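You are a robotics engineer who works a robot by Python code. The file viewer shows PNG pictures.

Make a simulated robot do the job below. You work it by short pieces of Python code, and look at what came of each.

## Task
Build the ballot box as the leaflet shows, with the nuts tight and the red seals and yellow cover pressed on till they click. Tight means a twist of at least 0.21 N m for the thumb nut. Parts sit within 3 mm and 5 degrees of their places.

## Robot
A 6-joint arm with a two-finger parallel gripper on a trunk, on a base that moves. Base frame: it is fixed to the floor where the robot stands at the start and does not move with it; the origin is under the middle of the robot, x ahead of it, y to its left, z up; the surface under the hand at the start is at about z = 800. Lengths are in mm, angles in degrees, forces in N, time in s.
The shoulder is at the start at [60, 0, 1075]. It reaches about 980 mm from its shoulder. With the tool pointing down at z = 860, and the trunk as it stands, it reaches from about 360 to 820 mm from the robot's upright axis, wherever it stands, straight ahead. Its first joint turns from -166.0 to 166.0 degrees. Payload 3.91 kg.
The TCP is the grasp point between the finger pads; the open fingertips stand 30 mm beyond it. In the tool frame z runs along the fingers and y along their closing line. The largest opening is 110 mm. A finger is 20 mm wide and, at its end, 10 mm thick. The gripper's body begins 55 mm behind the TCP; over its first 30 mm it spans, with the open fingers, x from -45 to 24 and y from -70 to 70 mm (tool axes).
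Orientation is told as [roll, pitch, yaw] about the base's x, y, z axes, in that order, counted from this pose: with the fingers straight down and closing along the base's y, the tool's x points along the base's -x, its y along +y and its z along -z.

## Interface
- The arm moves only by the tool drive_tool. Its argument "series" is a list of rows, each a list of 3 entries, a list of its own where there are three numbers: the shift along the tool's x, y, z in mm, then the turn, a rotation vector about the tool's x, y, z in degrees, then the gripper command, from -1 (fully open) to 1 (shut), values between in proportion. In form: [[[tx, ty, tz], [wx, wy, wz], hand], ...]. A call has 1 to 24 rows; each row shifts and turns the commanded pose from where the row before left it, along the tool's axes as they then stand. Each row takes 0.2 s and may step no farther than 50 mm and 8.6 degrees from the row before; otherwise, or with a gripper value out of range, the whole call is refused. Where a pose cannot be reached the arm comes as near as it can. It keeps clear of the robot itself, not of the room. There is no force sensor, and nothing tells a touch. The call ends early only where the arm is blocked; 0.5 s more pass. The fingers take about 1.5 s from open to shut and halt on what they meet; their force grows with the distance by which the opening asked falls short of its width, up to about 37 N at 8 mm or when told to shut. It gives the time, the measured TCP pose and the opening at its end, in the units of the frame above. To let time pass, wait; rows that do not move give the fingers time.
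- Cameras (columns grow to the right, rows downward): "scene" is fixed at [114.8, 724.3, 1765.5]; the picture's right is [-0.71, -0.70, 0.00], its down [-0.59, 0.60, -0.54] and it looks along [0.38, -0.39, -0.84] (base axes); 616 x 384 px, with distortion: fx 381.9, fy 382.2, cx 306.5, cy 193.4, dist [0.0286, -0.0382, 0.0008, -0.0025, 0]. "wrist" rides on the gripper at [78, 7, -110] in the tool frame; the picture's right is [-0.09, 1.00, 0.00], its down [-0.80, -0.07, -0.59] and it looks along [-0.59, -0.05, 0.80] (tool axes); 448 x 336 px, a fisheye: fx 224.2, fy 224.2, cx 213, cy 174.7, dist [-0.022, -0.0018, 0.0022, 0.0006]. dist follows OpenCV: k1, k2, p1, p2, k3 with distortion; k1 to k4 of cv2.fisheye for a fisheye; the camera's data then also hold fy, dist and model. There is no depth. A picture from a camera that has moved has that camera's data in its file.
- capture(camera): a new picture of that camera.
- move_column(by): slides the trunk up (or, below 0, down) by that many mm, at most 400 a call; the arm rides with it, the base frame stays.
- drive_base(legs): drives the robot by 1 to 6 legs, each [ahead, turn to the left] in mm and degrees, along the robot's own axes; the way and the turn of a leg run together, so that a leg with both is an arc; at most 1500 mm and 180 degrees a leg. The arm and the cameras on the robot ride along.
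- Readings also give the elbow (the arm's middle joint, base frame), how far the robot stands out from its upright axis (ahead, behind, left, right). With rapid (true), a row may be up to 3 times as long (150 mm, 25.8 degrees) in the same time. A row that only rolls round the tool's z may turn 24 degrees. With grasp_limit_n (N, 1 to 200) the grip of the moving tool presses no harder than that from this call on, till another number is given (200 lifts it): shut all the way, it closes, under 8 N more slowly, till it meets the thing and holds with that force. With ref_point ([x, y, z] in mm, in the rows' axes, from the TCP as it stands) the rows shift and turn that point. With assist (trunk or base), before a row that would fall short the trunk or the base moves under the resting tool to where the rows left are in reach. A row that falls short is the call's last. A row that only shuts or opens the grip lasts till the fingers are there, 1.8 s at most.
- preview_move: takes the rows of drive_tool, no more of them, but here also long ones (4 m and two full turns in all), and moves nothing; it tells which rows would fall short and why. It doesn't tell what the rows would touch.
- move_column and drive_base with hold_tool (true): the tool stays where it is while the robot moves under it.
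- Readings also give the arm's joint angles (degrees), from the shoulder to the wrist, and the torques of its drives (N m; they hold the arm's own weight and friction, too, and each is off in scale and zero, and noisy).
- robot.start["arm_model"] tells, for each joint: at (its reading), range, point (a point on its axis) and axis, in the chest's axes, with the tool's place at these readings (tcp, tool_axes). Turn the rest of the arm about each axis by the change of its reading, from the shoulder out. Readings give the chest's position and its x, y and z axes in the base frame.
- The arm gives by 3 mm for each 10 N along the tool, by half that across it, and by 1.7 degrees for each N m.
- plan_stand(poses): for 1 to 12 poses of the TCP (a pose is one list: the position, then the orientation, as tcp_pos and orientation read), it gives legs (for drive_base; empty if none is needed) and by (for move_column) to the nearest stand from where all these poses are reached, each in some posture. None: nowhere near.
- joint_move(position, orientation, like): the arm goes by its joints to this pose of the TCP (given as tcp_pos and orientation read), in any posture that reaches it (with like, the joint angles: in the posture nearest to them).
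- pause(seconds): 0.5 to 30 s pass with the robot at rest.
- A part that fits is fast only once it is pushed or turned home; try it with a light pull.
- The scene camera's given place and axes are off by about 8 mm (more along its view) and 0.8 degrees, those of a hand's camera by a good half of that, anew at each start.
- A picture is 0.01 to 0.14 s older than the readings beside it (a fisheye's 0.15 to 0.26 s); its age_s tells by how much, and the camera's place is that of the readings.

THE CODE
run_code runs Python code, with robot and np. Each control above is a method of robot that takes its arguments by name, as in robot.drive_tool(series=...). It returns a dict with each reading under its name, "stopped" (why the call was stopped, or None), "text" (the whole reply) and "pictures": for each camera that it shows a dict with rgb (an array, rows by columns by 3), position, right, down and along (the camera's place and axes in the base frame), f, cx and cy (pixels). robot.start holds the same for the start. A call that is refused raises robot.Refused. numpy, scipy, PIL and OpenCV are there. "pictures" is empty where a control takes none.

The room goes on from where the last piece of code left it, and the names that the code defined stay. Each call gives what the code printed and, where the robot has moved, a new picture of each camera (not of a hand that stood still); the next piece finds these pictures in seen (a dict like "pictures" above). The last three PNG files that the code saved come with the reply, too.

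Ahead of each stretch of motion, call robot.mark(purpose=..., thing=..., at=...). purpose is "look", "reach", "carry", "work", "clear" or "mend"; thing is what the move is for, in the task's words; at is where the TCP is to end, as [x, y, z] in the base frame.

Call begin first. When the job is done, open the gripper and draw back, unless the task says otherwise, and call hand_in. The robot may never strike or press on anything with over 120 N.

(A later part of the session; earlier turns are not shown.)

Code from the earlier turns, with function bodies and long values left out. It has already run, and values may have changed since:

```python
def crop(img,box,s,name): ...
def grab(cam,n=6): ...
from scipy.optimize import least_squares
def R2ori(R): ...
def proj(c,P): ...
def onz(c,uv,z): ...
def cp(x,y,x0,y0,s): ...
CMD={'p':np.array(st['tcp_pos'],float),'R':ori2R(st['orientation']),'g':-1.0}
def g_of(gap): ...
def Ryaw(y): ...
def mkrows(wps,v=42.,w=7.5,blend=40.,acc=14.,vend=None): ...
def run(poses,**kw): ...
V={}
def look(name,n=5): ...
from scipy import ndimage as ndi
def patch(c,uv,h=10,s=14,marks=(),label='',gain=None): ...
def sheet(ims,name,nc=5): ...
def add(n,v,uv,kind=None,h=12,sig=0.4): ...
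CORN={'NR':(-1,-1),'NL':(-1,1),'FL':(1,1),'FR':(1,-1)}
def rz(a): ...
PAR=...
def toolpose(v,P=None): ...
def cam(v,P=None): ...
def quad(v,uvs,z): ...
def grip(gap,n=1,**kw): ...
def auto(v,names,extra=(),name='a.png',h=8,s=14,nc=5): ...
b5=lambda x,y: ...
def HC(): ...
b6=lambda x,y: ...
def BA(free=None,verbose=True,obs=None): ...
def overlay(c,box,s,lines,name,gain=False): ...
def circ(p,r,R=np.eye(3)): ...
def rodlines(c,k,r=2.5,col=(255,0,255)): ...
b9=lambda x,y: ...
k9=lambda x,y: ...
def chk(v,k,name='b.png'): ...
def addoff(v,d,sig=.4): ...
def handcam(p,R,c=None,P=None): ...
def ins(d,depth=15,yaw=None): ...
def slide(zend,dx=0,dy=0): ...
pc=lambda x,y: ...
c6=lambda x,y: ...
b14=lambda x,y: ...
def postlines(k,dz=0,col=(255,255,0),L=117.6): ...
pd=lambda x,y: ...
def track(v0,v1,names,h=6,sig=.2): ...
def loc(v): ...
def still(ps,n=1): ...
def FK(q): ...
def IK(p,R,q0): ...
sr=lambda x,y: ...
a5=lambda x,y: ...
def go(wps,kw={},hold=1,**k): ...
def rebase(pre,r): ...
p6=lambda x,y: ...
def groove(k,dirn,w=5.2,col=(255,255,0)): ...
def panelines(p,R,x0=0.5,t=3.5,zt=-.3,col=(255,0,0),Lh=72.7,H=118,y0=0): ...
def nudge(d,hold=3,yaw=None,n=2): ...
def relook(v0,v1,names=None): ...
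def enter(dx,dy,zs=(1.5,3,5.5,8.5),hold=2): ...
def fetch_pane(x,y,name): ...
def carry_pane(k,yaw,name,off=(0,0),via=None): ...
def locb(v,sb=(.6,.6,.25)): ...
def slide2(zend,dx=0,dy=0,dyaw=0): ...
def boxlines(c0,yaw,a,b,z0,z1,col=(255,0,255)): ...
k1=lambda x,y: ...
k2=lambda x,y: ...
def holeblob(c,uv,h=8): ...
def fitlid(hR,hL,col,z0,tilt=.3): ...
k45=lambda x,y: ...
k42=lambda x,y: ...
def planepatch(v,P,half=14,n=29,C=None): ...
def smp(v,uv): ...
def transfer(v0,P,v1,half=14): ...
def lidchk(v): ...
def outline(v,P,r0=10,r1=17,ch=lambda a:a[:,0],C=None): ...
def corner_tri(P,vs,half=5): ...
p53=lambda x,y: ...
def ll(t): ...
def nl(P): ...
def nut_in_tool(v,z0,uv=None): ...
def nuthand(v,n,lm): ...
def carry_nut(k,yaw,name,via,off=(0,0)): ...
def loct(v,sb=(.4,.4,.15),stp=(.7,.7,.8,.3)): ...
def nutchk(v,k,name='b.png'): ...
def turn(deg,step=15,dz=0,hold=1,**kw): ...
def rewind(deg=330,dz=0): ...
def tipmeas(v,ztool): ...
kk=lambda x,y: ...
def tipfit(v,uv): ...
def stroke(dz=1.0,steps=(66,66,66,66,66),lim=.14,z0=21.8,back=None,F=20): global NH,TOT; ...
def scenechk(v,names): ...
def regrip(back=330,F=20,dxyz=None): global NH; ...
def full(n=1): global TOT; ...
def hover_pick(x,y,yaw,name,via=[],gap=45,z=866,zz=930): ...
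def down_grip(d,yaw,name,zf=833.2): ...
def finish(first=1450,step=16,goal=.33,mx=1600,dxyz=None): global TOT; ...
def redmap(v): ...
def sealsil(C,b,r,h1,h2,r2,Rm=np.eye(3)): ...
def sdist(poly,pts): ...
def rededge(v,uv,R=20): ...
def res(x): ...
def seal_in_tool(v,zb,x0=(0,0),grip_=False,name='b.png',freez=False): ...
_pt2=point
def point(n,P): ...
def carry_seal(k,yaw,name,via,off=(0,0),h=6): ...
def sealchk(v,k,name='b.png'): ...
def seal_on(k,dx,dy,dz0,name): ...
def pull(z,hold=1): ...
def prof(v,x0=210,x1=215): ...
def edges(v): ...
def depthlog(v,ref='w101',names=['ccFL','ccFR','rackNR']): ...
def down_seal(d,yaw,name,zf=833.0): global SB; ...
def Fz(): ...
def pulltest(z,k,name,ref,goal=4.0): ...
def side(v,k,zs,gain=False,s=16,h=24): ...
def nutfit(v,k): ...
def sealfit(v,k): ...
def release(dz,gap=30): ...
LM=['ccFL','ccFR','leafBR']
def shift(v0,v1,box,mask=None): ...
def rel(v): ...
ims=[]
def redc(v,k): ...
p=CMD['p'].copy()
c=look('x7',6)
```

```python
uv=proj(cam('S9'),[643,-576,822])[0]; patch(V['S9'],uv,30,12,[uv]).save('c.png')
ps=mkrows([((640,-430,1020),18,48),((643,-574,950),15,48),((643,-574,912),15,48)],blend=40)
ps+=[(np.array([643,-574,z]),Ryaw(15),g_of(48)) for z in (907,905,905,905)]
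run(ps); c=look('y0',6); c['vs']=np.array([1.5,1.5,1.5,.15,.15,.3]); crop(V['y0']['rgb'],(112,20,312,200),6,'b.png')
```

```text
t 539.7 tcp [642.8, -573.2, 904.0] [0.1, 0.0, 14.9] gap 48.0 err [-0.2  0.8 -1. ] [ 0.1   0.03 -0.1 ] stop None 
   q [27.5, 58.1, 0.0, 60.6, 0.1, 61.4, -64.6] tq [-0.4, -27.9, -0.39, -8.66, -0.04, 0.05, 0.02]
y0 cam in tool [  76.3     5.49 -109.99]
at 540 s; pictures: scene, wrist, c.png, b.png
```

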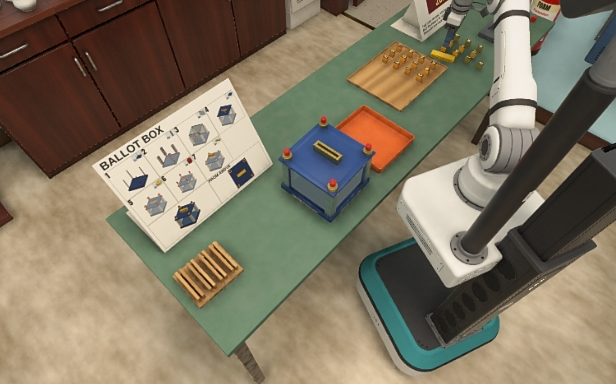

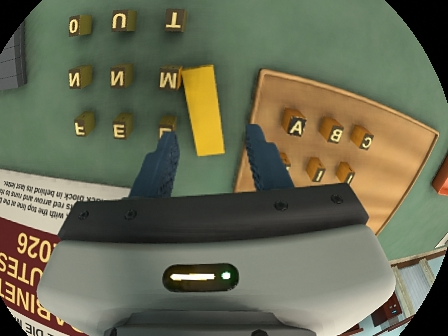

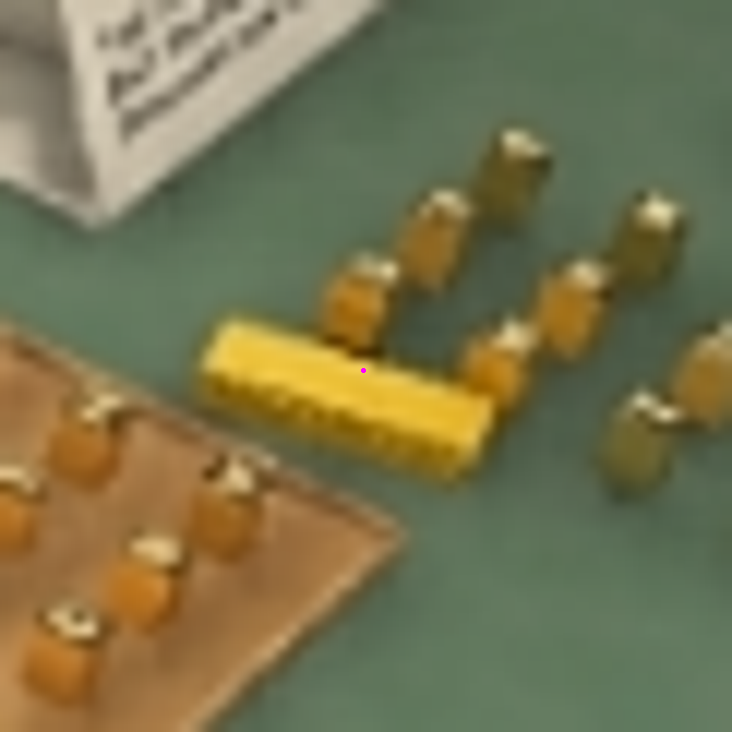

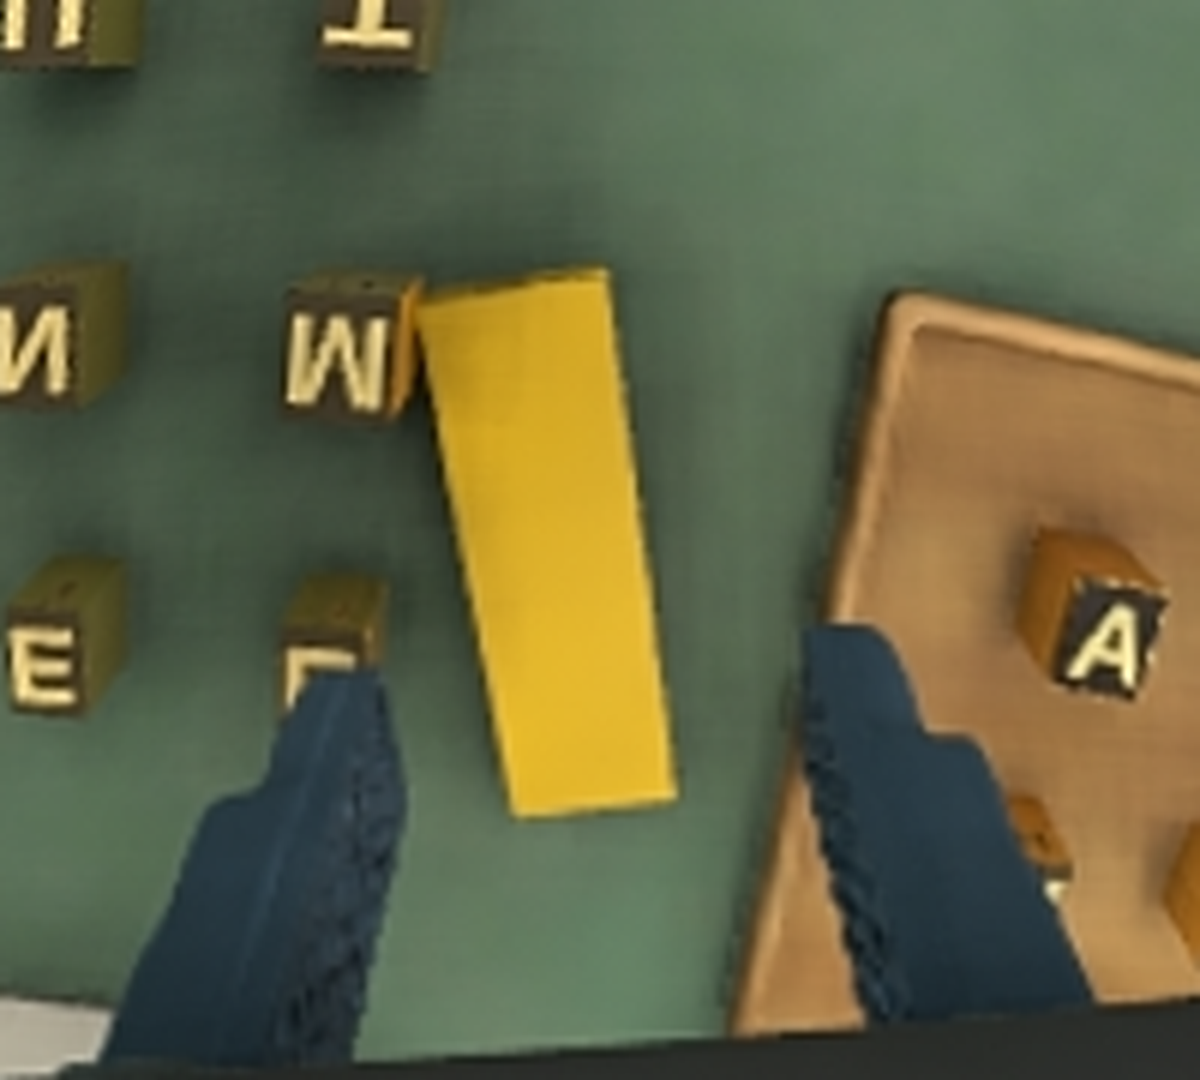

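```python
cs=[cp(x,y,112,20,6) for x,y in ((417,308),(608,279),(679,800),(513,821))]
for z in (813,816,819,822): print(z,end=' '); quad('y0',cs,z)
def boxl(c,yaw,Lx,Ly,z0,z1):
    R=rz(yaw); q=[np.array([c[0],c[1],0])+R@[sx*Lx/2,sy*Ly/2,0] for sx,sy in ((1,1),(1,-1),(-1,-1),(-1,1),(1,1))]
    return [([a+[0,0,z1] for a in q],(255,0,255)),([a+[0,0,z0] for a in q],(0,255,255))]
c0,a0=quad('y0',cs,816)
uv=proj(cam('S9'),[643,-576,815])[0].round().astype(int)
overlay(cam('S9'),(uv[0]-22,uv[1]-16,uv[0]+22,uv[1]+16),22,boxl(c0,a0,91,27,797.5,816),'c.png')
overlay(cam('y0'),(140,50,260,170),9,boxl(c0,a0,91,27,797.5,816),'b.png')
```

```text
813 centre [ 647.9  -580.08  813.  ] sides [92.31 28.81 92.01 29.72] ang [16.77 17.24 17.34 17.81] 17.292962636600095
816 centre [ 646.74 -580.16  816.  ] sides [90.95 28.39 90.65 29.29] ang [16.77 17.24 17.34 17.81] 17.292962636600073
819 centre [ 645.58 -580.23  819.  ] sides [89.58 27.96 89.29 28.85] ang [16.77 17.24 17.34 17.81] 17.292962636600063
822 centre [ 644.41 -580.31  822.  ] sides [88.22 27.54 87.94 28.41] ang [16.77 17.24 17.34 17.81] 17.292962636600038
centre [ 646.74 -580.16  816.  ] sides [90.95 28.39 90.65 29.29] ang [16.77 17.24 17.34 17.81] 17.292962636600073
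at 540 s; pictures: c.png, b.png
```

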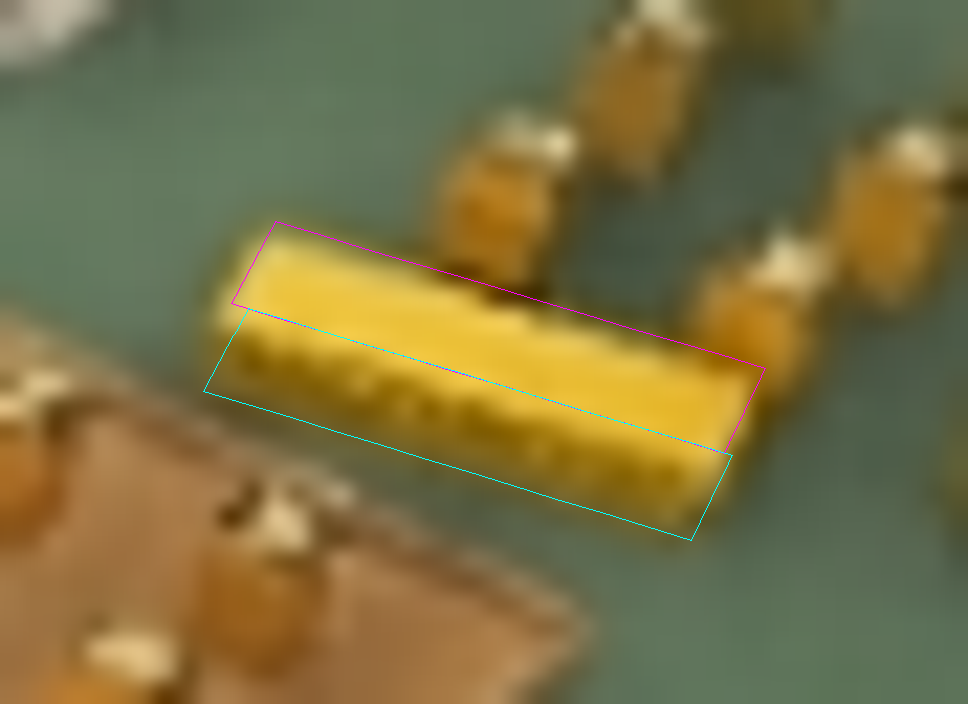

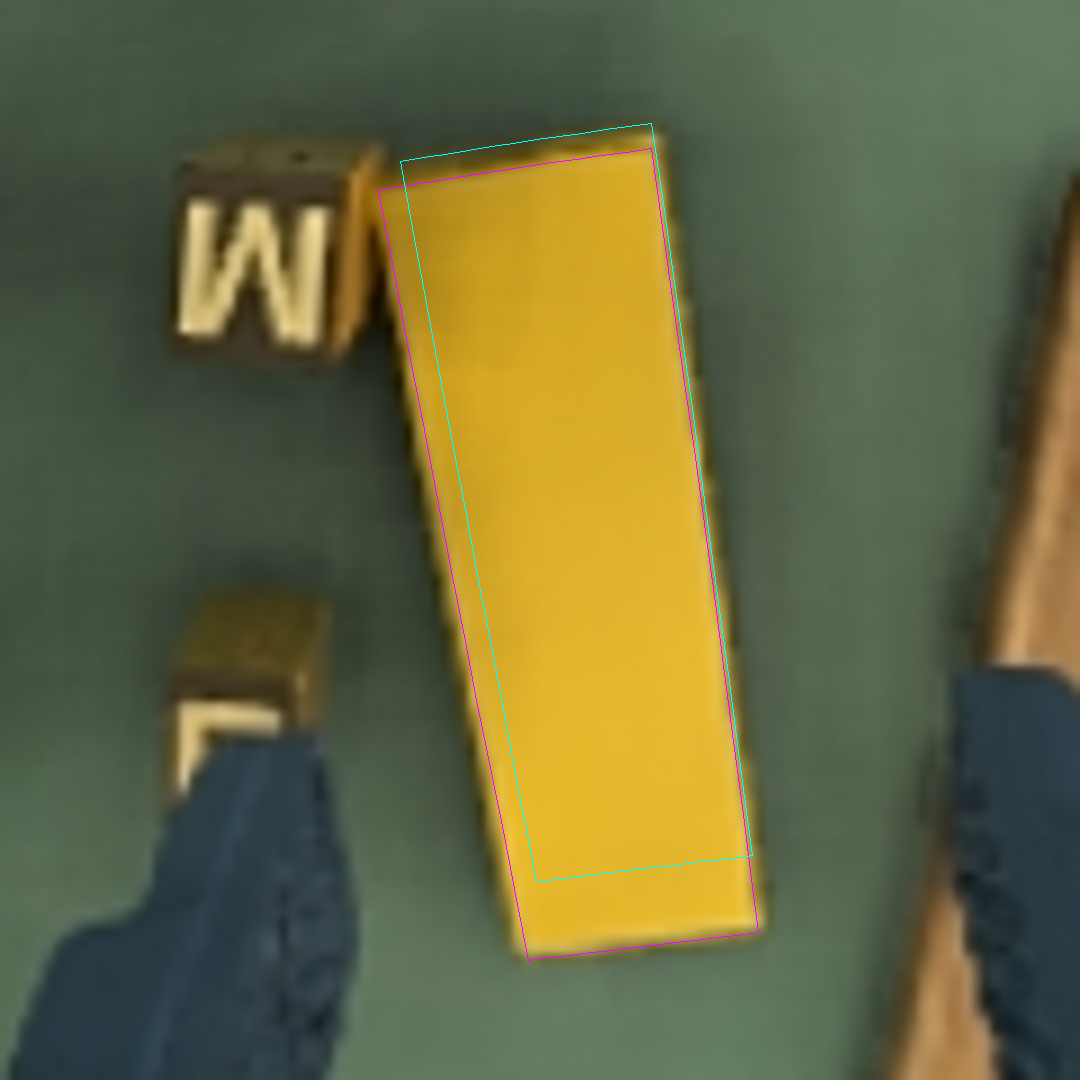

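```python
c0,a0=quad('y0',cs,813.3); C=cam('y0'); Rc=rz(a0)
def inc(x,y,z,o=(140,50,9)): return np.round(Rc.T@(np.ravel(onz(C,cp(x,y,*o),z))-c0),1)[:2]
print('M base',inc(213,135,797.5),inc(383,148,797.5),inc(362,300,797.5))
for z in (820,825,830): print('M top',z,inc(178,165,z),inc(352,172,z),inc(330,358,z),inc(172,352,z),' L top',inc(170,668,z),inc(297,675,z))
print('L base',inc(213,597,797.5),inc(327,600,797.5),inc(318,715,797.5))
print('tray',[inc(x,y,805,(112,20,6)) for x,y in ((885,295),(825,620),(735,1025))])
print('A base',inc(1040,530,801,(112,20,6)),inc(1018,620,801,(112,20,6)),'I base',inc(1008,795,801,(112,20,6)))
print(toolpose('y0')[0])
```

```text
centre [ 647.79 -580.09  813.3 ] sides [92.17 28.77 91.87 29.68] ang [16.77 17.24 17.34 17.81] 17.29296263660005
M base [-53.5 -32.8] [-48.4 -14.9] [-31.7 -20.2]
M top 820 [-53.6 -31.5] [-49.5 -14.8] [-30.9 -20.5] [-34.6 -36.3]  L top [ -0.2 -44.7] [  3.  -31.1]
M top 825 [-54.2 -30.3] [-50.2 -14. ] [-32.1 -19.6] [-35.7 -34.9]  L top [ -2.2 -43.1] [  1.  -29.9]
M top 830 [-54.8 -29. ] [-50.9 -13.1] [-33.2 -18.6] [-36.8 -33.5]  L top [ -4.1 -41.5] [ -1.1 -28.6]
L base [  0.5 -44.6] [  3.3 -31.2] [ 17.7 -35.5]
tray [array([-37.8,  57.1]), array([18.1, 43.3]), array([106.4,  20.3])]
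A base [ 6.3 83. ] [23.3 78.9] I base [60.  77.5]
[ 643.52 -573.87  904.31]
at 540 s; pictures: none, as the robot has not moved
```

```python
G=c0+Rc@[-12,1.0,0]; off=CMD['p']-toolpose('y0')[0]; print(G,off)
robot.mark(purpose='reach',thing='yellow cover',at=[G[0],G[1],834.5])
g=G[:2]+off[:2]*.5
ps=mkrows([((g[0],g[1],875),17.3,42)],acc=8)+[(np.array([g[0],g[1],z]),Ryaw(17.3),g_of(42)) for z in (868,864,863,863,863)]
run(ps); c=look('y1',6); c['vs']=np.array([1.5,1.5,1.5,.15,.15,.3]); crop(V['y1']['rgb'],(132,50,292,210),7,'b.png')
```

```text
[ 636.03 -582.7   813.3 ] [-0.52 -0.13  0.69]
t 541.7 tcp [636.7, -580.4, 861.9] [0.2, 0.1, 17.0] gap 42.0 err [ 0.93  2.36 -1.1 ] [ 0.16  0.15 -0.3 ] stop None 
   q [28.3, 61.8, 0.0, 60.1, 0.1, 58.3, -67.6] tq [-0.06, -28.04, -0.11, -8.28, -0.05, 0.14, -0.03]
y1 cam in tool [  78.21    6.14 -109.04]
at 542 s; pictures: scene, wrist, b.png
```

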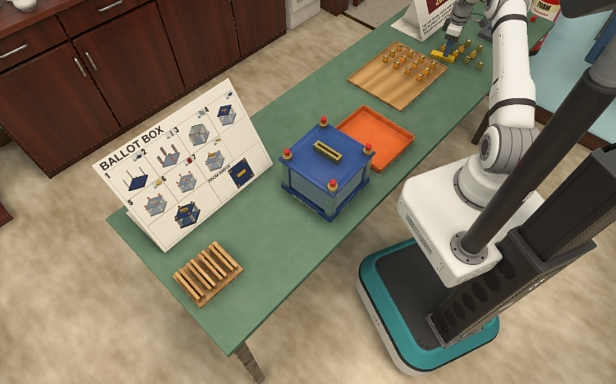

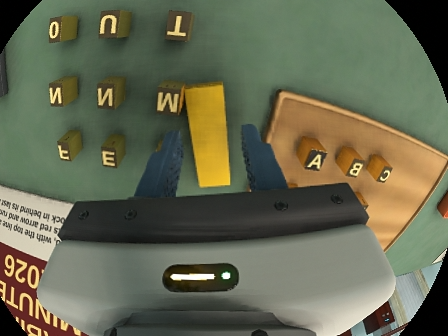

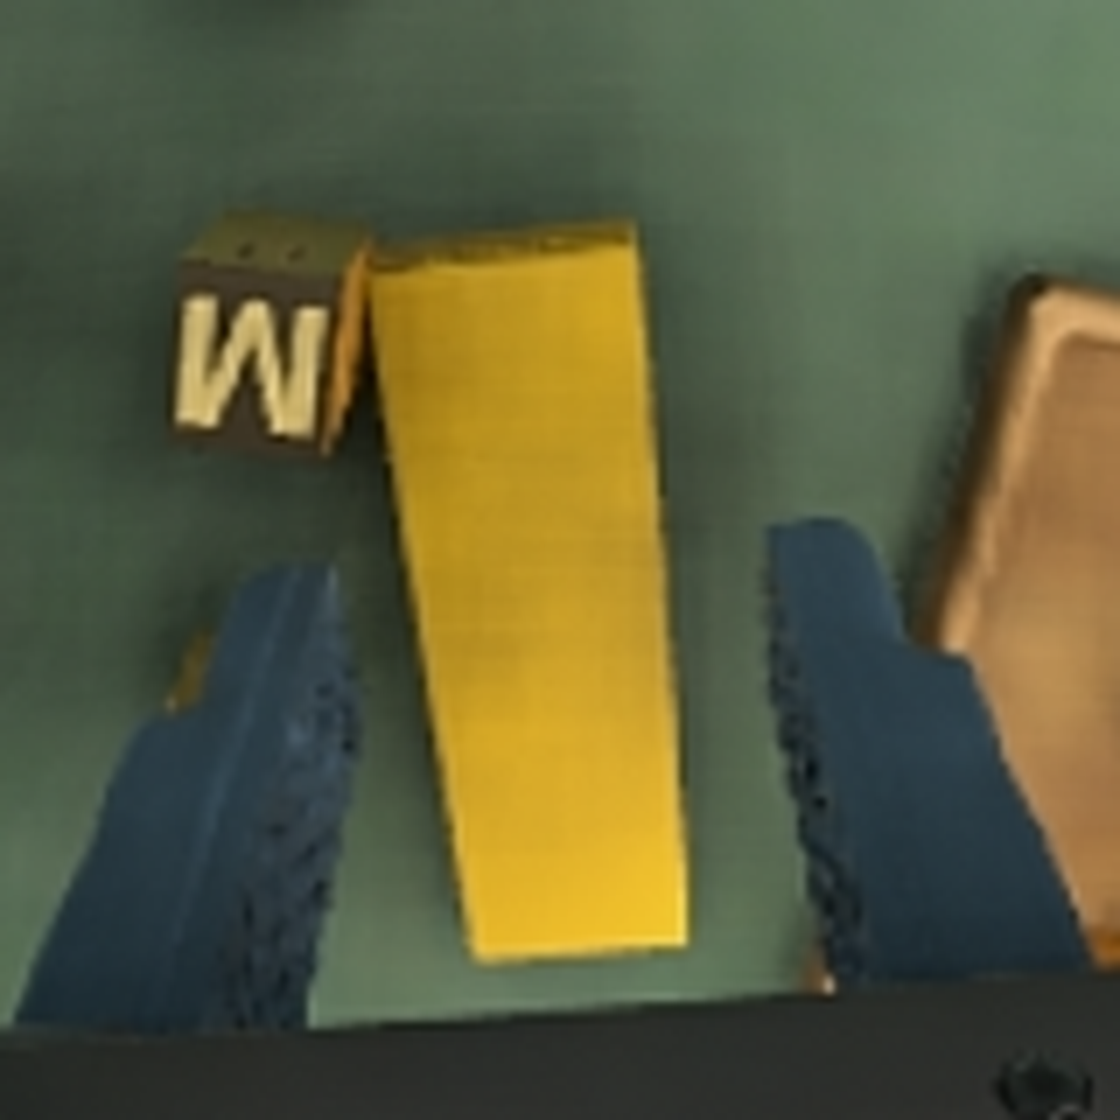

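```python
def edgepts(v,C,A,B,nrm,n=14,w=2.0,ch=lambda g:g[:,0]-g[:,2],u=(.08,.92)):
    out=[]; ss=np.arange(-w,w,.05)
    for t in np.linspace(*u,n):
        P=A+(B-A)*t; uv=proj(C,P+ss[:,None]*nrm); g=ndi.gaussian_filter1d(ch(smp(v,uv)),4); gr=-np.gradient(g); i=np.argmax(gr); lo=max(i-12,0); ww=np.clip(gr[lo:i+13]-gr[i]*.4,0,None); out.append((uv[lo:i+13]*ww[:,None]).sum(0)/ww.sum())
    return np.array(out)
def rectfit(v,C,c,yaw,z,Lx,Ly,sides='NFLR',free=True,uu={}):
    for it in range(3):
        R=rz(yaw); o=np.array([c[0],c[1],z]); K=lambda a,b:o+R@[a*Lx/2,b*Ly/2,0]; S={'N':(K(-1,-1),K(-1,1),(-1,0)),'F':(K(1,-1),K(1,1),(1,0)),'R':(K(-1,-1),K(1,-1),(0,-1)),'L':(K(-1,1),K(1,1),(0,1))}
        D=[]
        for k in sides:
            for u in uu.get(k,[(.08,.92)]):
                A,B,n=S[k]; Q=onz(C,edgepts(v,C,A,B,R@[n[0],n[1],0],u=u,w=(1.5 if k=='N' else 2.2)),z); D.append((Q,np.array(n)))
        def res(x):
            Rr=rz(x[2]); return np.concatenate([((Q-[x[0],x[1],z])@Rr)[:,:2]@n-(x[3] if n[0] else x[4])/2 for Q,n in D]+[[(x[3]-Lx)*(1e-3 if free else 30),(x[4]-Ly)*1e-3]])
        s=least_squares(res,[c[0],c[1],yaw,Lx,Ly],loss='soft_l1',f_scale=.2); c=s.x[:2]; yaw,Lx,Ly=s.x[2:]
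    print(v,'z',z,'c',c,'yaw %.2f L %.2f W %.2f rms %.2f'%(yaw,Lx,Ly,np.sqrt(np.mean(s.fun**2)))); return s.x
cs1=[cp(x,y,132,50,7) for x,y in ((367,277),(637,247),(689,943),(475,964))]
for z in (811,813,815):
    for v,q in (('y0',cs),('y1',cs1)):
        Q=onz(cam(v),q,z); x=rectfit(v,cam(v),Q.mean(0),17.2,z,92,29)
p_,R_=toolpose('y1'); print(p_,R2ori(R_)); x=rectfit('y1',cam('y1'),Q.mean(0),17.2,813,92,29); print('hand in cover frame',rz(x[2]).T@(p_-[x[0],x[1],813]))
```

```text
y0 z 811 c [ 647.81 -580.49] yaw 17.18 L 94.06 W 29.15 rms 0.17
y1 z 811 c [ 648.1  -580.55] yaw 17.23 L 93.59 W 29.09 rms 0.13
y0 z 813 c [ 647.05 -580.55] yaw 17.18 L 93.15 W 28.88 rms 0.18
y1 z 813 c [ 647.05 -580.74] yaw 17.22 L 92.44 W 28.73 rms 0.13
y0 z 815 c [ 646.28 -580.59] yaw 17.19 L 92.23 W 28.60 rms 0.18
y1 z 815 c [ 646.   -580.93] yaw 17.21 L 91.29 W 28.38 rms 0.13
[ 636.4  -581.43  861.95] [ 0.14  0.06 17.13]
y1 z 813 c [ 647.05 -580.74] yaw 17.23 L 92.44 W 28.74 rms 0.13
hand in cover frame [-10.38   2.49  48.95]
at 542 s; pictures: none, as the robot has not moved
```

```python
p=CMD['p']+rz(17.2)@[-1.3,-1.5,0]
ps=[(np.array([p[0],p[1],z]),Ryaw(17.4),g_of(g)) for z,g in ((858,42),(849,41),(841,40),(836.5,39),(835.2,39),(835.2,39))]
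run(ps); look('y2',3); grip(0,grasp_limit_n=36); c=look('y3',6); c['vs']=np.array([1.5,1.5,1.5,.15,.15,.3])
sheet([patch(V[u],(208,135),65,6,label=u) for u in ('y2','y3')],'b.png',2)
```

```text
t 543.0 tcp [633.5, -583.9, 834.2] [-0.2, -0.1, 17.5] gap 39.1 err [-1.47  0.68 -1.  ] [-0.16 -0.16  0.1 ] stop None 
   q [28.6, 64.1, 0.0, 60.1, 0.1, 55.7, -68.5] tq [-0.17, -28.45, -0.09, -8.04, -0.02, -0.03, 0.01]
y2 cam in tool [  76.97    6.65 -109.36]
t 543.6 tcp [633.6, -584.0, 834.2] [-0.2, -0.1, 17.5] gap 28.1 err [-1.37  0.58 -1.  ] [-0.16 -0.16  0.1 ] stop None 
   q [28.6, 64.1, 0.0, 60.0, 0.1, 55.7, -68.5] tq [-0.27, -28.29, 0.14, -8.32, -0.05, 0.02, 0.05]
y3 cam in tool [  76.97    6.65 -109.36]
at 544 s; pictures: scene, wrist, b.png
```

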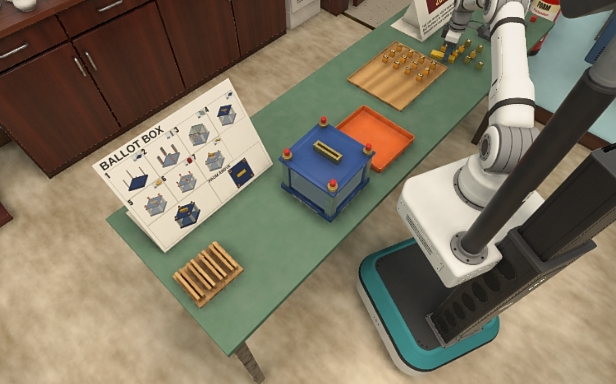

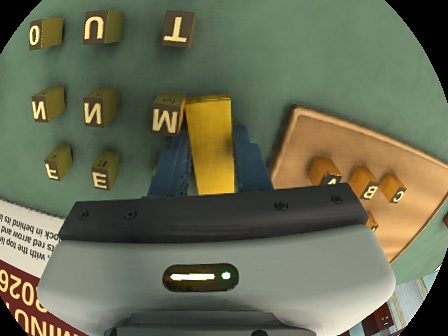

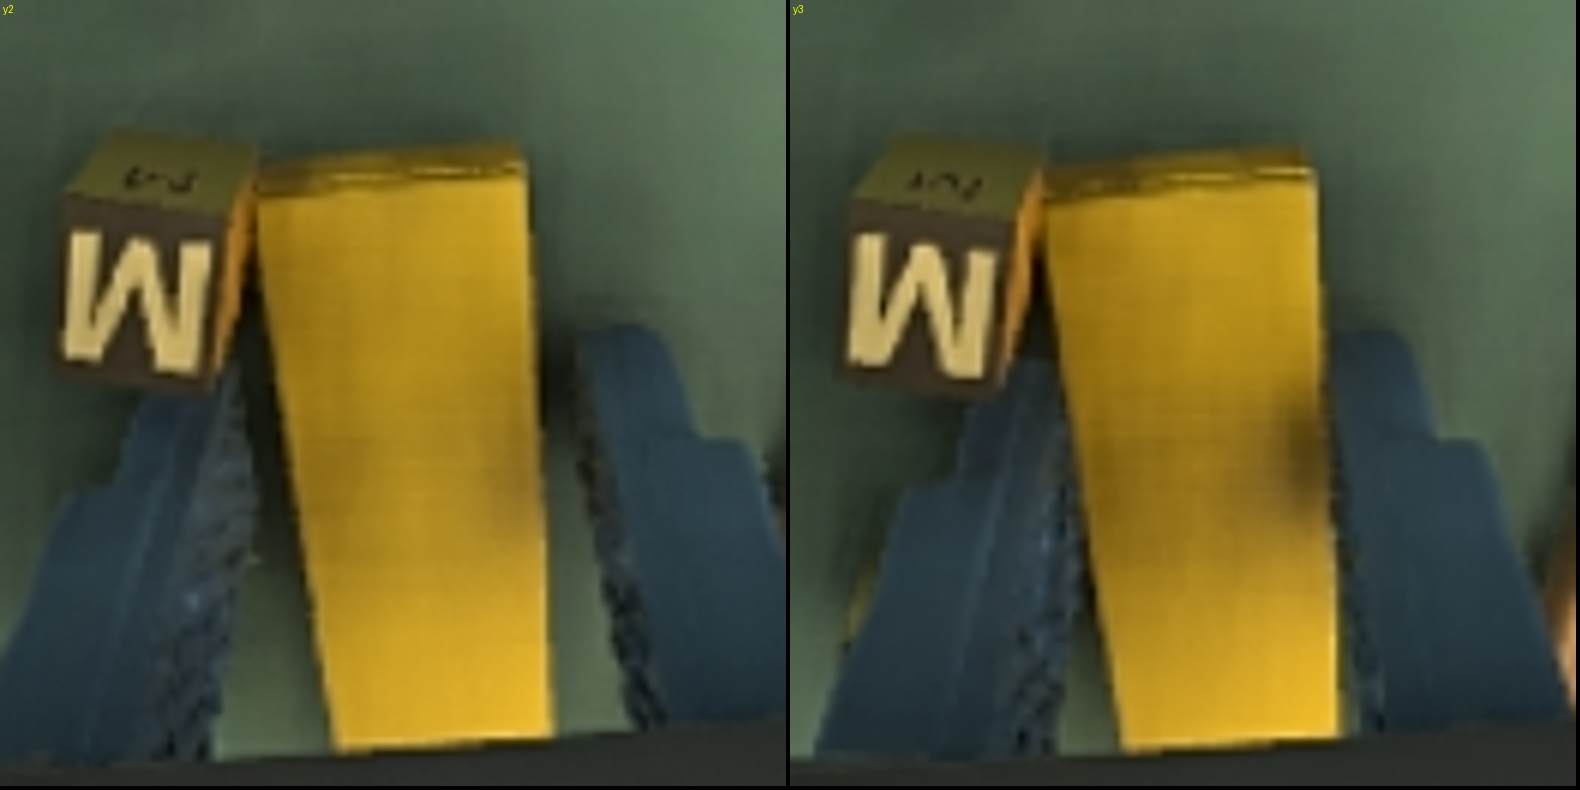

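```python
def cover_in_hand(v,zt=21.2,c=(14.,0.)):
    C=handcam(np.zeros(3),Ryaw(0),V[v]); return rectfit(v,C,np.array(c),0.,-zt,92.5,28.7,sides='NLR',free=False,uu={'L':[(.03,.22),(.55,.8)],'R':[(.1,.25),(.55,.8)]})
for zt in (20,21.2,22.5): X=cover_in_hand('y3',zt)
X=cover_in_hand('y3',21.2); C=handcam(np.zeros(3),Ryaw(0),V['y3'])
overlay(C,(160,80,260,200),8,boxl(X[:2],X[2],X[3],X[4],-21.2-15.6,-21.2),'b.png')
print(PAR['top'],PAR['base'])
```

```text
y3 z -20 c [13.29  0.13] yaw -0.49 L 92.50 W 28.28 rms 0.12
y3 z -21.2 c [13.68  0.06] yaw -0.49 L 92.50 W 28.55 rms 0.12
y3 z -22.5 c [14.09 -0.01] yaw -0.48 L 92.50 W 28.83 rms 0.12
y3 z -21.2 c [13.68  0.06] yaw -0.49 L 92.50 W 28.55 rms 0.12
[554.18 203.77 940.27   4.82] [553.31 203.48   4.57  79.94  79.99 813.45 968.75]
at 544 s; pictures: b.png
```

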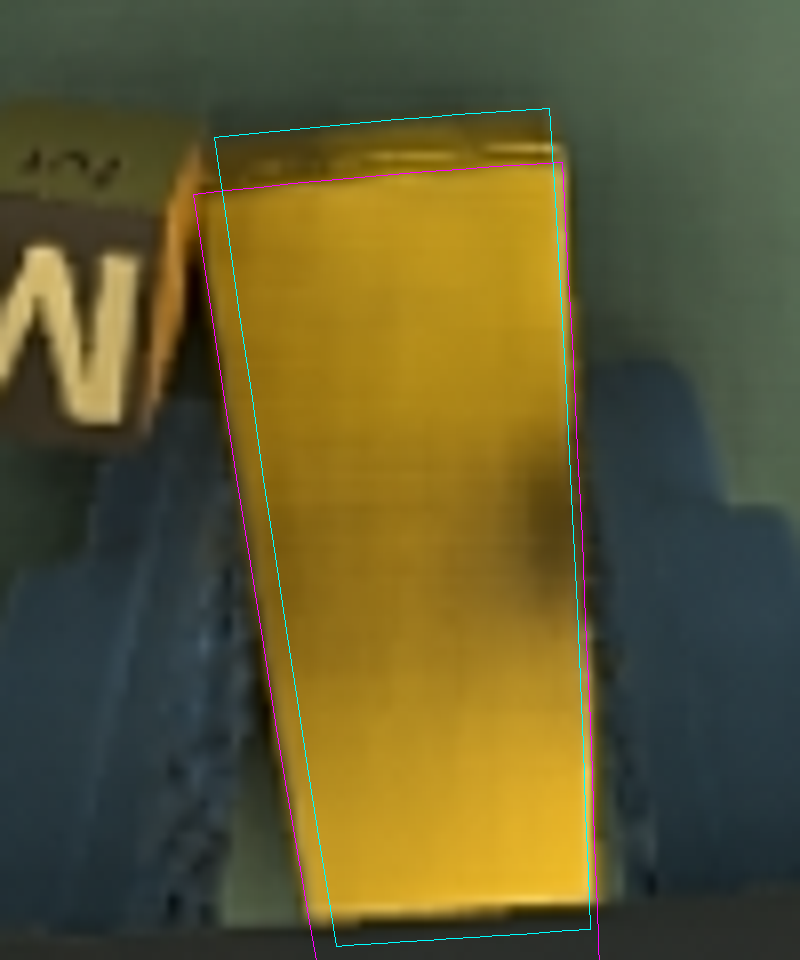

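```python
yaw=5.0; T=np.r_[np.array([553.8,203.5])-(rz(yaw)@[X[0],X[1],0])[:2],1002.0]; p=CMD['p'].copy(); print(T)
robot.mark(purpose='carry',thing='yellow cover',at=[T[0],T[1],990])
ps=[(p+d_,CMD['R'],CMD['g']) for d_ in ([0,.2,3],[0,.6,10])]; P0=CMD['p'].copy(); CMD['p']=ps[-1][0].copy()
ps+=mkrows([((p[0],p[1]+3,920),None),((590,-200,1050),10),((T[0],T[1],1050),yaw),((T[0],T[1],T[2]+21),yaw)],blend=28,acc=11); CMD['p']=P0
ps+=[(T+[0,0,z],Ryaw(yaw),CMD['g']) for z in (15.5,11.5,9,8,8,8)]
run(ps); c=look('y4',6); c['vs']=np.array([1.5,1.5,1.5,.15,.15,.3])
auto('y4',[],['ccNL','ccNR','tcNL','tcNR','NLnut','NRnut','trNR','rackNR']); crop(V['y4']['rgb'],(160,70,260,200),8,'b.png')
```

```text
[ 540.18  202.25 1002.  ]
t 550.9 tcp [540.4, 203.7, 1010.6] [0.1, 0.1, 4.9] gap 28.1 err [0.22 1.45 0.6 ] [ 0.09  0.11 -0.1 ] stop None 
   q [-56.6, 14.8, 0.0, 120.4, 0.1, 44.8, 29.4] tq [0.26, -14.49, -0.36, -7.88, 0.05, 0.18, -0.02]
y4 cam in tool [  76.92    6.67 -109.95]
at 551 s; pictures: scene, wrist, a.png, b.png
```

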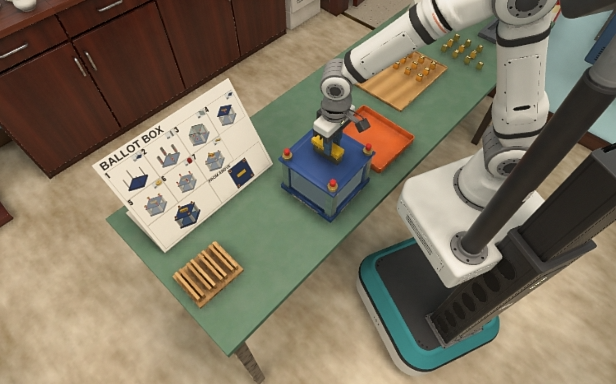

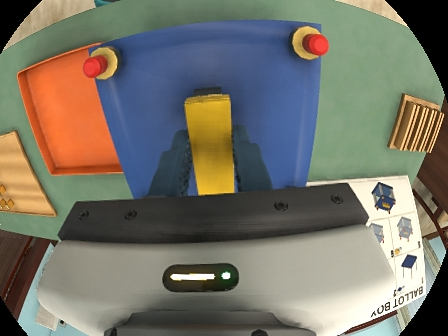

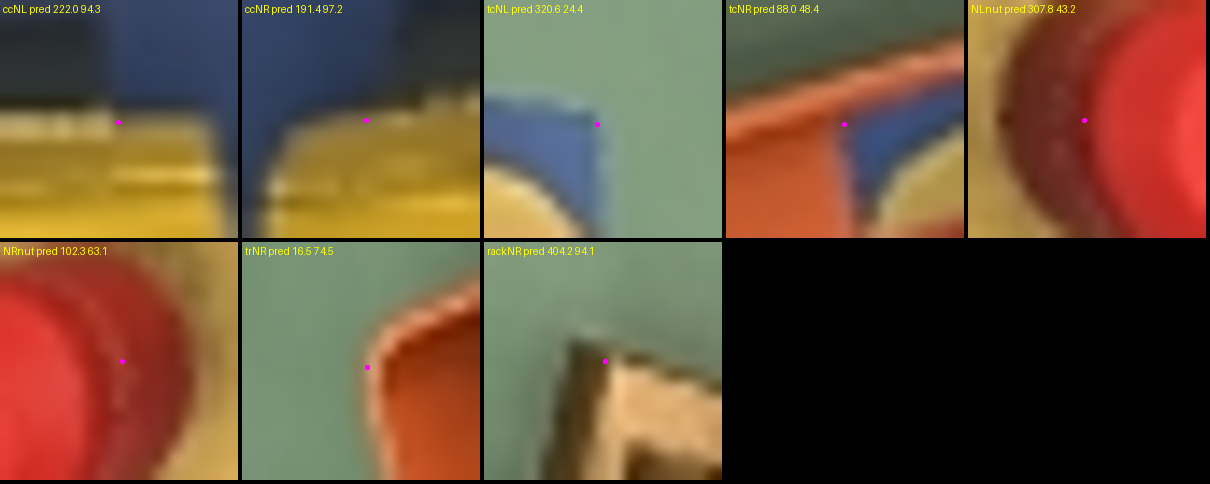

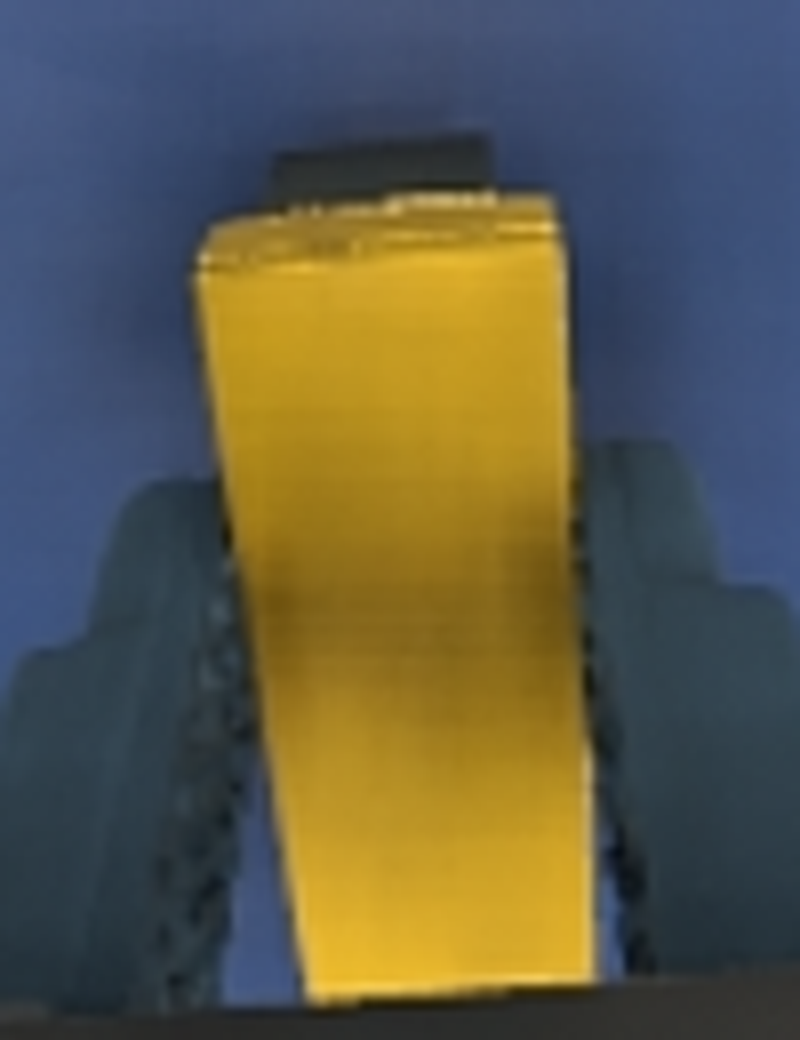

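```python
_pt3=point
def point(n,P):
    if n[:2]=='cb' and n[2:] in CORN:
        t=P['top']; s=CORN[n[2:]]; return t[:3]+rz(t[3])@np.array([43.1*s[0],11.05*s[1],0])
    if n[:2] in CORN and n[2:]=='nut': return np.r_[_pt2(n[:2]+'top',P)[:2],P['top'][2]+13.7]
    return _pt3(n,P)
def coverchk(v,name='b.png'):
    global X
    X=cover_in_hand(v,21.4); p_,R_=toolpose(v); Q=R_@Ryaw(0).T; c=p_+Q@[X[0],X[1],-21.4-15.6]; a=np.degrees(np.arctan2(Q[1,0],Q[0,0]))+X[2]; t=PAR['top']
    d=np.r_[t[:2],t[2]+24.9]-c; print('d',d,'in box axes',rz(t[3]).T@d,'dyaw',round(t[3]-a,2),'tool',p_,R2ori(R_))
    overlay(cam(v),(175,78,240,128),16,[(L_,(0,255,0)) for L_,_ in boxl(t[:2],t[3],86.2,22.1,t[2],t[2]+24.9)]+boxl(c[:2],a,92.5,28.7,c[2],c[2]+15.6),name); return d,t[3]-a
for k in ('NL','NR'): add(k+'nut','y4',proj(cam('y4'),nutfit('y4',k)[0])[0],sig=.25)
add('cbNR','y4',cp(275,155,160,70,8),sig=.3); add('cbNL','y4',cp(491,130,160,70,8),sig=.3)
addoff('y4',{'tcNL':(.2,-.5),'tcNR':(-.7,.2),'rackNR':(.4,-.5)},sig=.5)
loct('y4'); d,da=coverchk('y4'); sealfit('y4','NL'); sealfit('y4','NR')
```

```text
cost 71.72757287750616 632
v_y4 [ 0.44 -0.16 -0.4  -0.   -0.01 -0.11] +- [0.43 0.47 0.69 0.11 0.14 0.12]
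base [553.3  203.48   4.58  79.94  79.99 813.45 968.75] +- [0.37 0.38 0.12 0.   0.   0.   0.  ]
top [554.41 203.7  940.32   4.89] +- [0.43 0.46 0.67 0.18]
{}
tool [ 541.11  202.92 1009.96] [0.04 0.07 4.82] cmd [ 540.18  202.25 1010.  ]
y4 z -21.4 c [13.65 -0.05] yaw -0.54 L 92.50 W 28.56 rms 0.07
d [-0.25 -0.34 -7.72] in box axes [-0.28 -0.32 -7.72] dyaw 0.61 tool [ 541.11  202.92 1009.96] [0.04 0.07 4.82]
y4 NL gap 5.88 lateral 0.00 grow -0.33 rn 13.60 cost 0.9 az 89 el 67
y4 NR gap -8.30 lateral 0.64 grow -1.65 rn 13.66 cost 29.0 az -81 el 62
at 551 s; pictures: b.png
```

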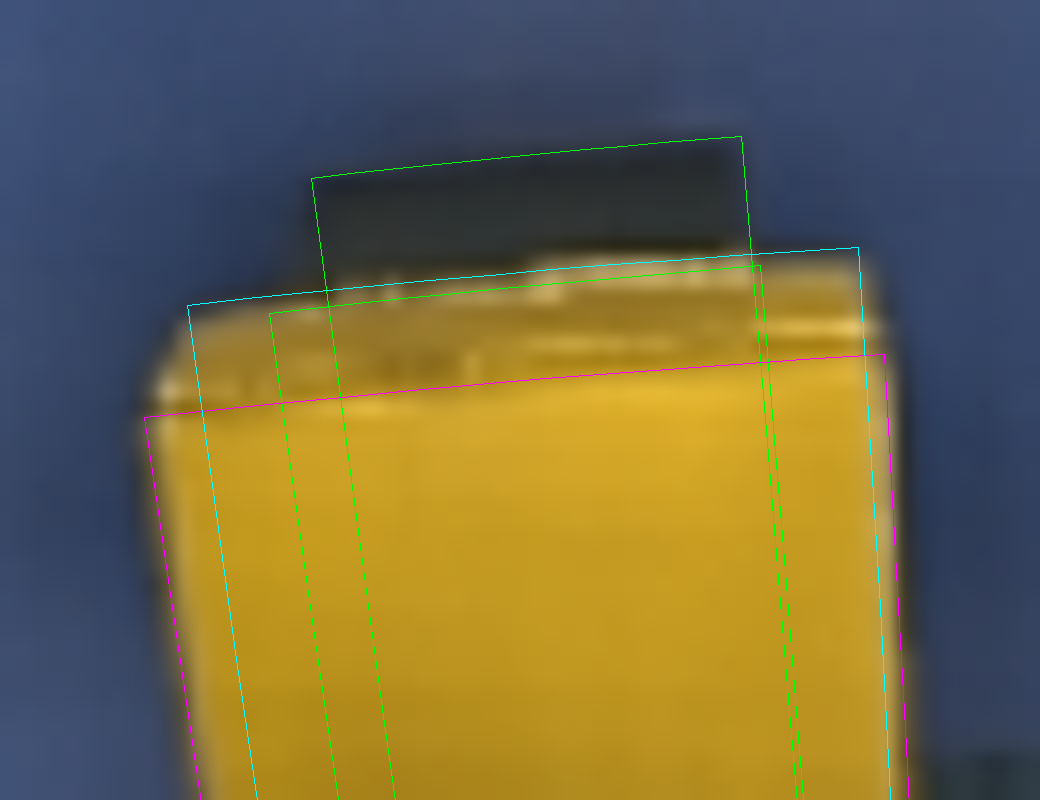

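```python
cen=CMD['p']+rz(5)@[13.7,0,0]; R1=Ryaw(5.45); p=cen+[-1.1,-.4,0]-rz(5.45)@[13.7,0,0]
ps=[(p-[0,0,z],R1,CMD['g']) for z in (1.5,3.3,4.8,5.5,5.5,5.5)]
run(ps); LMC=['NLnut','NRnut','cbNL','cbNR','tcNL','tcNR','rackNR']
def coverlook(v0,v):
    c=look(v,4); c['vs']=np.array([1.5,1.5,1.5,.15,.15,.3]); track(v0,v,['tcNL','tcNR','rackNR'])
    for k in ('NL','NR'): add(k+'nut',v,proj(cam(v),nutfit(v,k)[0])[0],sig=.2)
    BA(free=['v_'+v],obs=lambda k:k[1]==v,verbose=False); return coverchk(v)
d,da=coverlook('y4','y5')
```

```text
t 552.2 tcp [540.9, 202.5, 1005.7] [0.0, 0.1, 5.4] gap 28.1 err [1.81 0.76 1.2 ] [-0.01  0.1  -0.05] stop None 
   q [-56.6, 15.4, 0.0, 120.8, 0.1, 43.9, 28.9] tq [-0.06, -14.14, -0.18, -7.65, -0.08, 0.09, 0.08]
y5 cam in tool [  78.59    7.91 -108.66]
tcNL [ 0.28 -0.63]; tcNR [-0.78 -0.1 ]; rackNR [ 0.42 -0.4 ]; 
y5 z -21.4 c [13.64 -0.05] yaw -0.52 L 92.50 W 28.58 rms 0.10
d [ 0.49 -0.32 -1.76] in box axes [ 0.46 -0.36 -1.76] dyaw 0.07 tool [ 540.31  202.81 1003.97] [-0.03 -0.05  5.35]
at 552 s; pictures: scene, wrist, b.png
```

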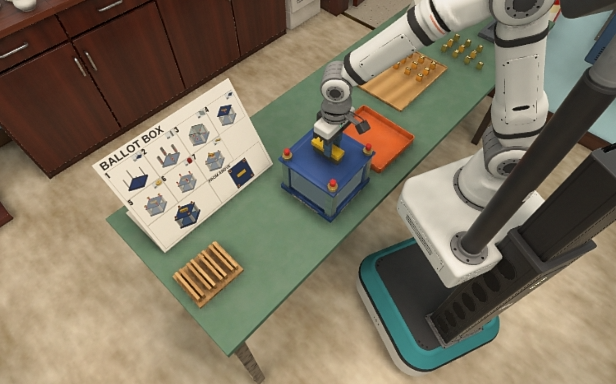

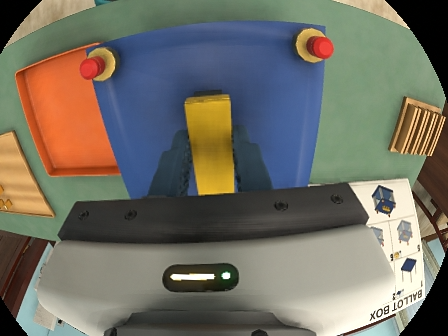

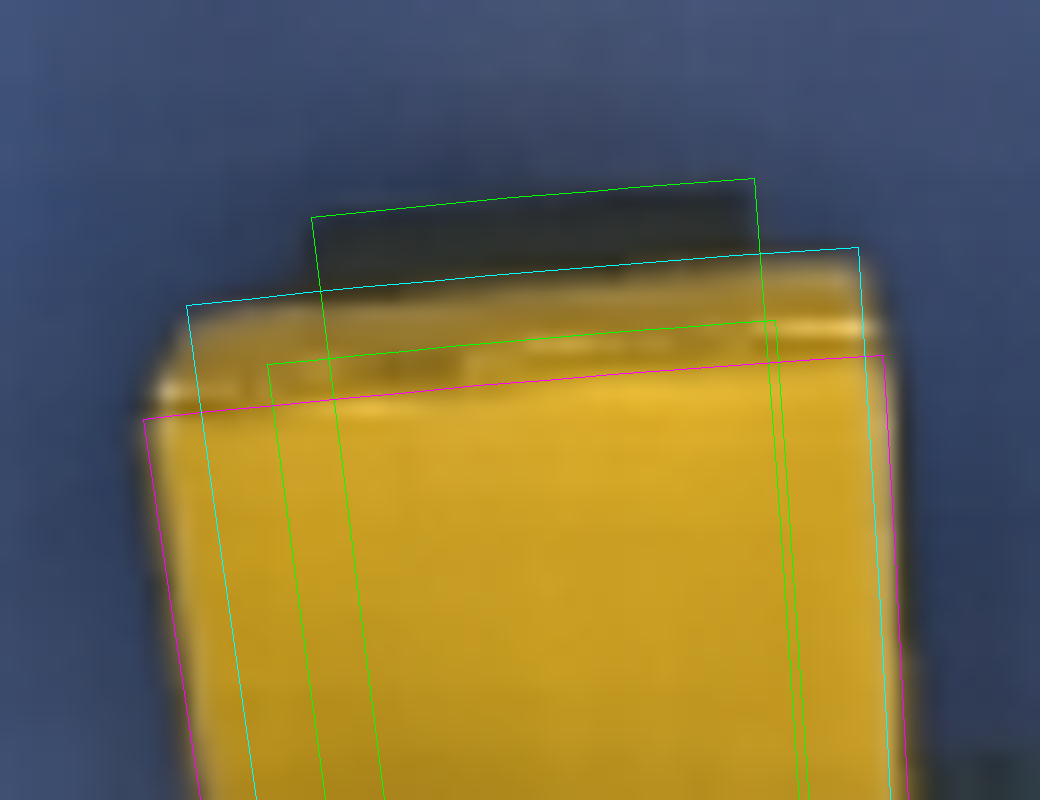

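```python
t0=-14.7; L=.43
r=enter(-.3,-.5,zs=(1,2.5,4.3,6),hold=2); d,da=coverlook('y5','y6'); print('F',Fz())
```

```text
t 553.5 tcp [539.3, 204.0, 999.2] [0.0, 0.1, 5.4] gap 28.1 err [0.51 2.76 0.7 ] [-0.01  0.1  -0.05] stop None 
   q [-56.6, 15.9, 0.0, 121.3, 0.1, 42.9, 28.9] tq [0.13, -14.37, -0.35, -7.44, 0.0, 0.15, 0.05]
y6 cam in tool [  77.21    4.47 -108.07]
tcNL [ 0.35 -1.01]; tcNR [-1.01 -0.64]; rackNR [ 0.45 -0.27]; 
y6 z -21.4 c [13.68 -0.05] yaw -0.52 L 92.50 W 28.60 rms 0.09
d [ 0.62 -0.04  4.92] in box axes [ 0.61 -0.09  4.92] dyaw 0.02 tool [540.17 202.52 997.3 ] [-0.03  0.    5.39]
F 0.7674418604651164
at 554 s; pictures: scene, wrist, b.png
```

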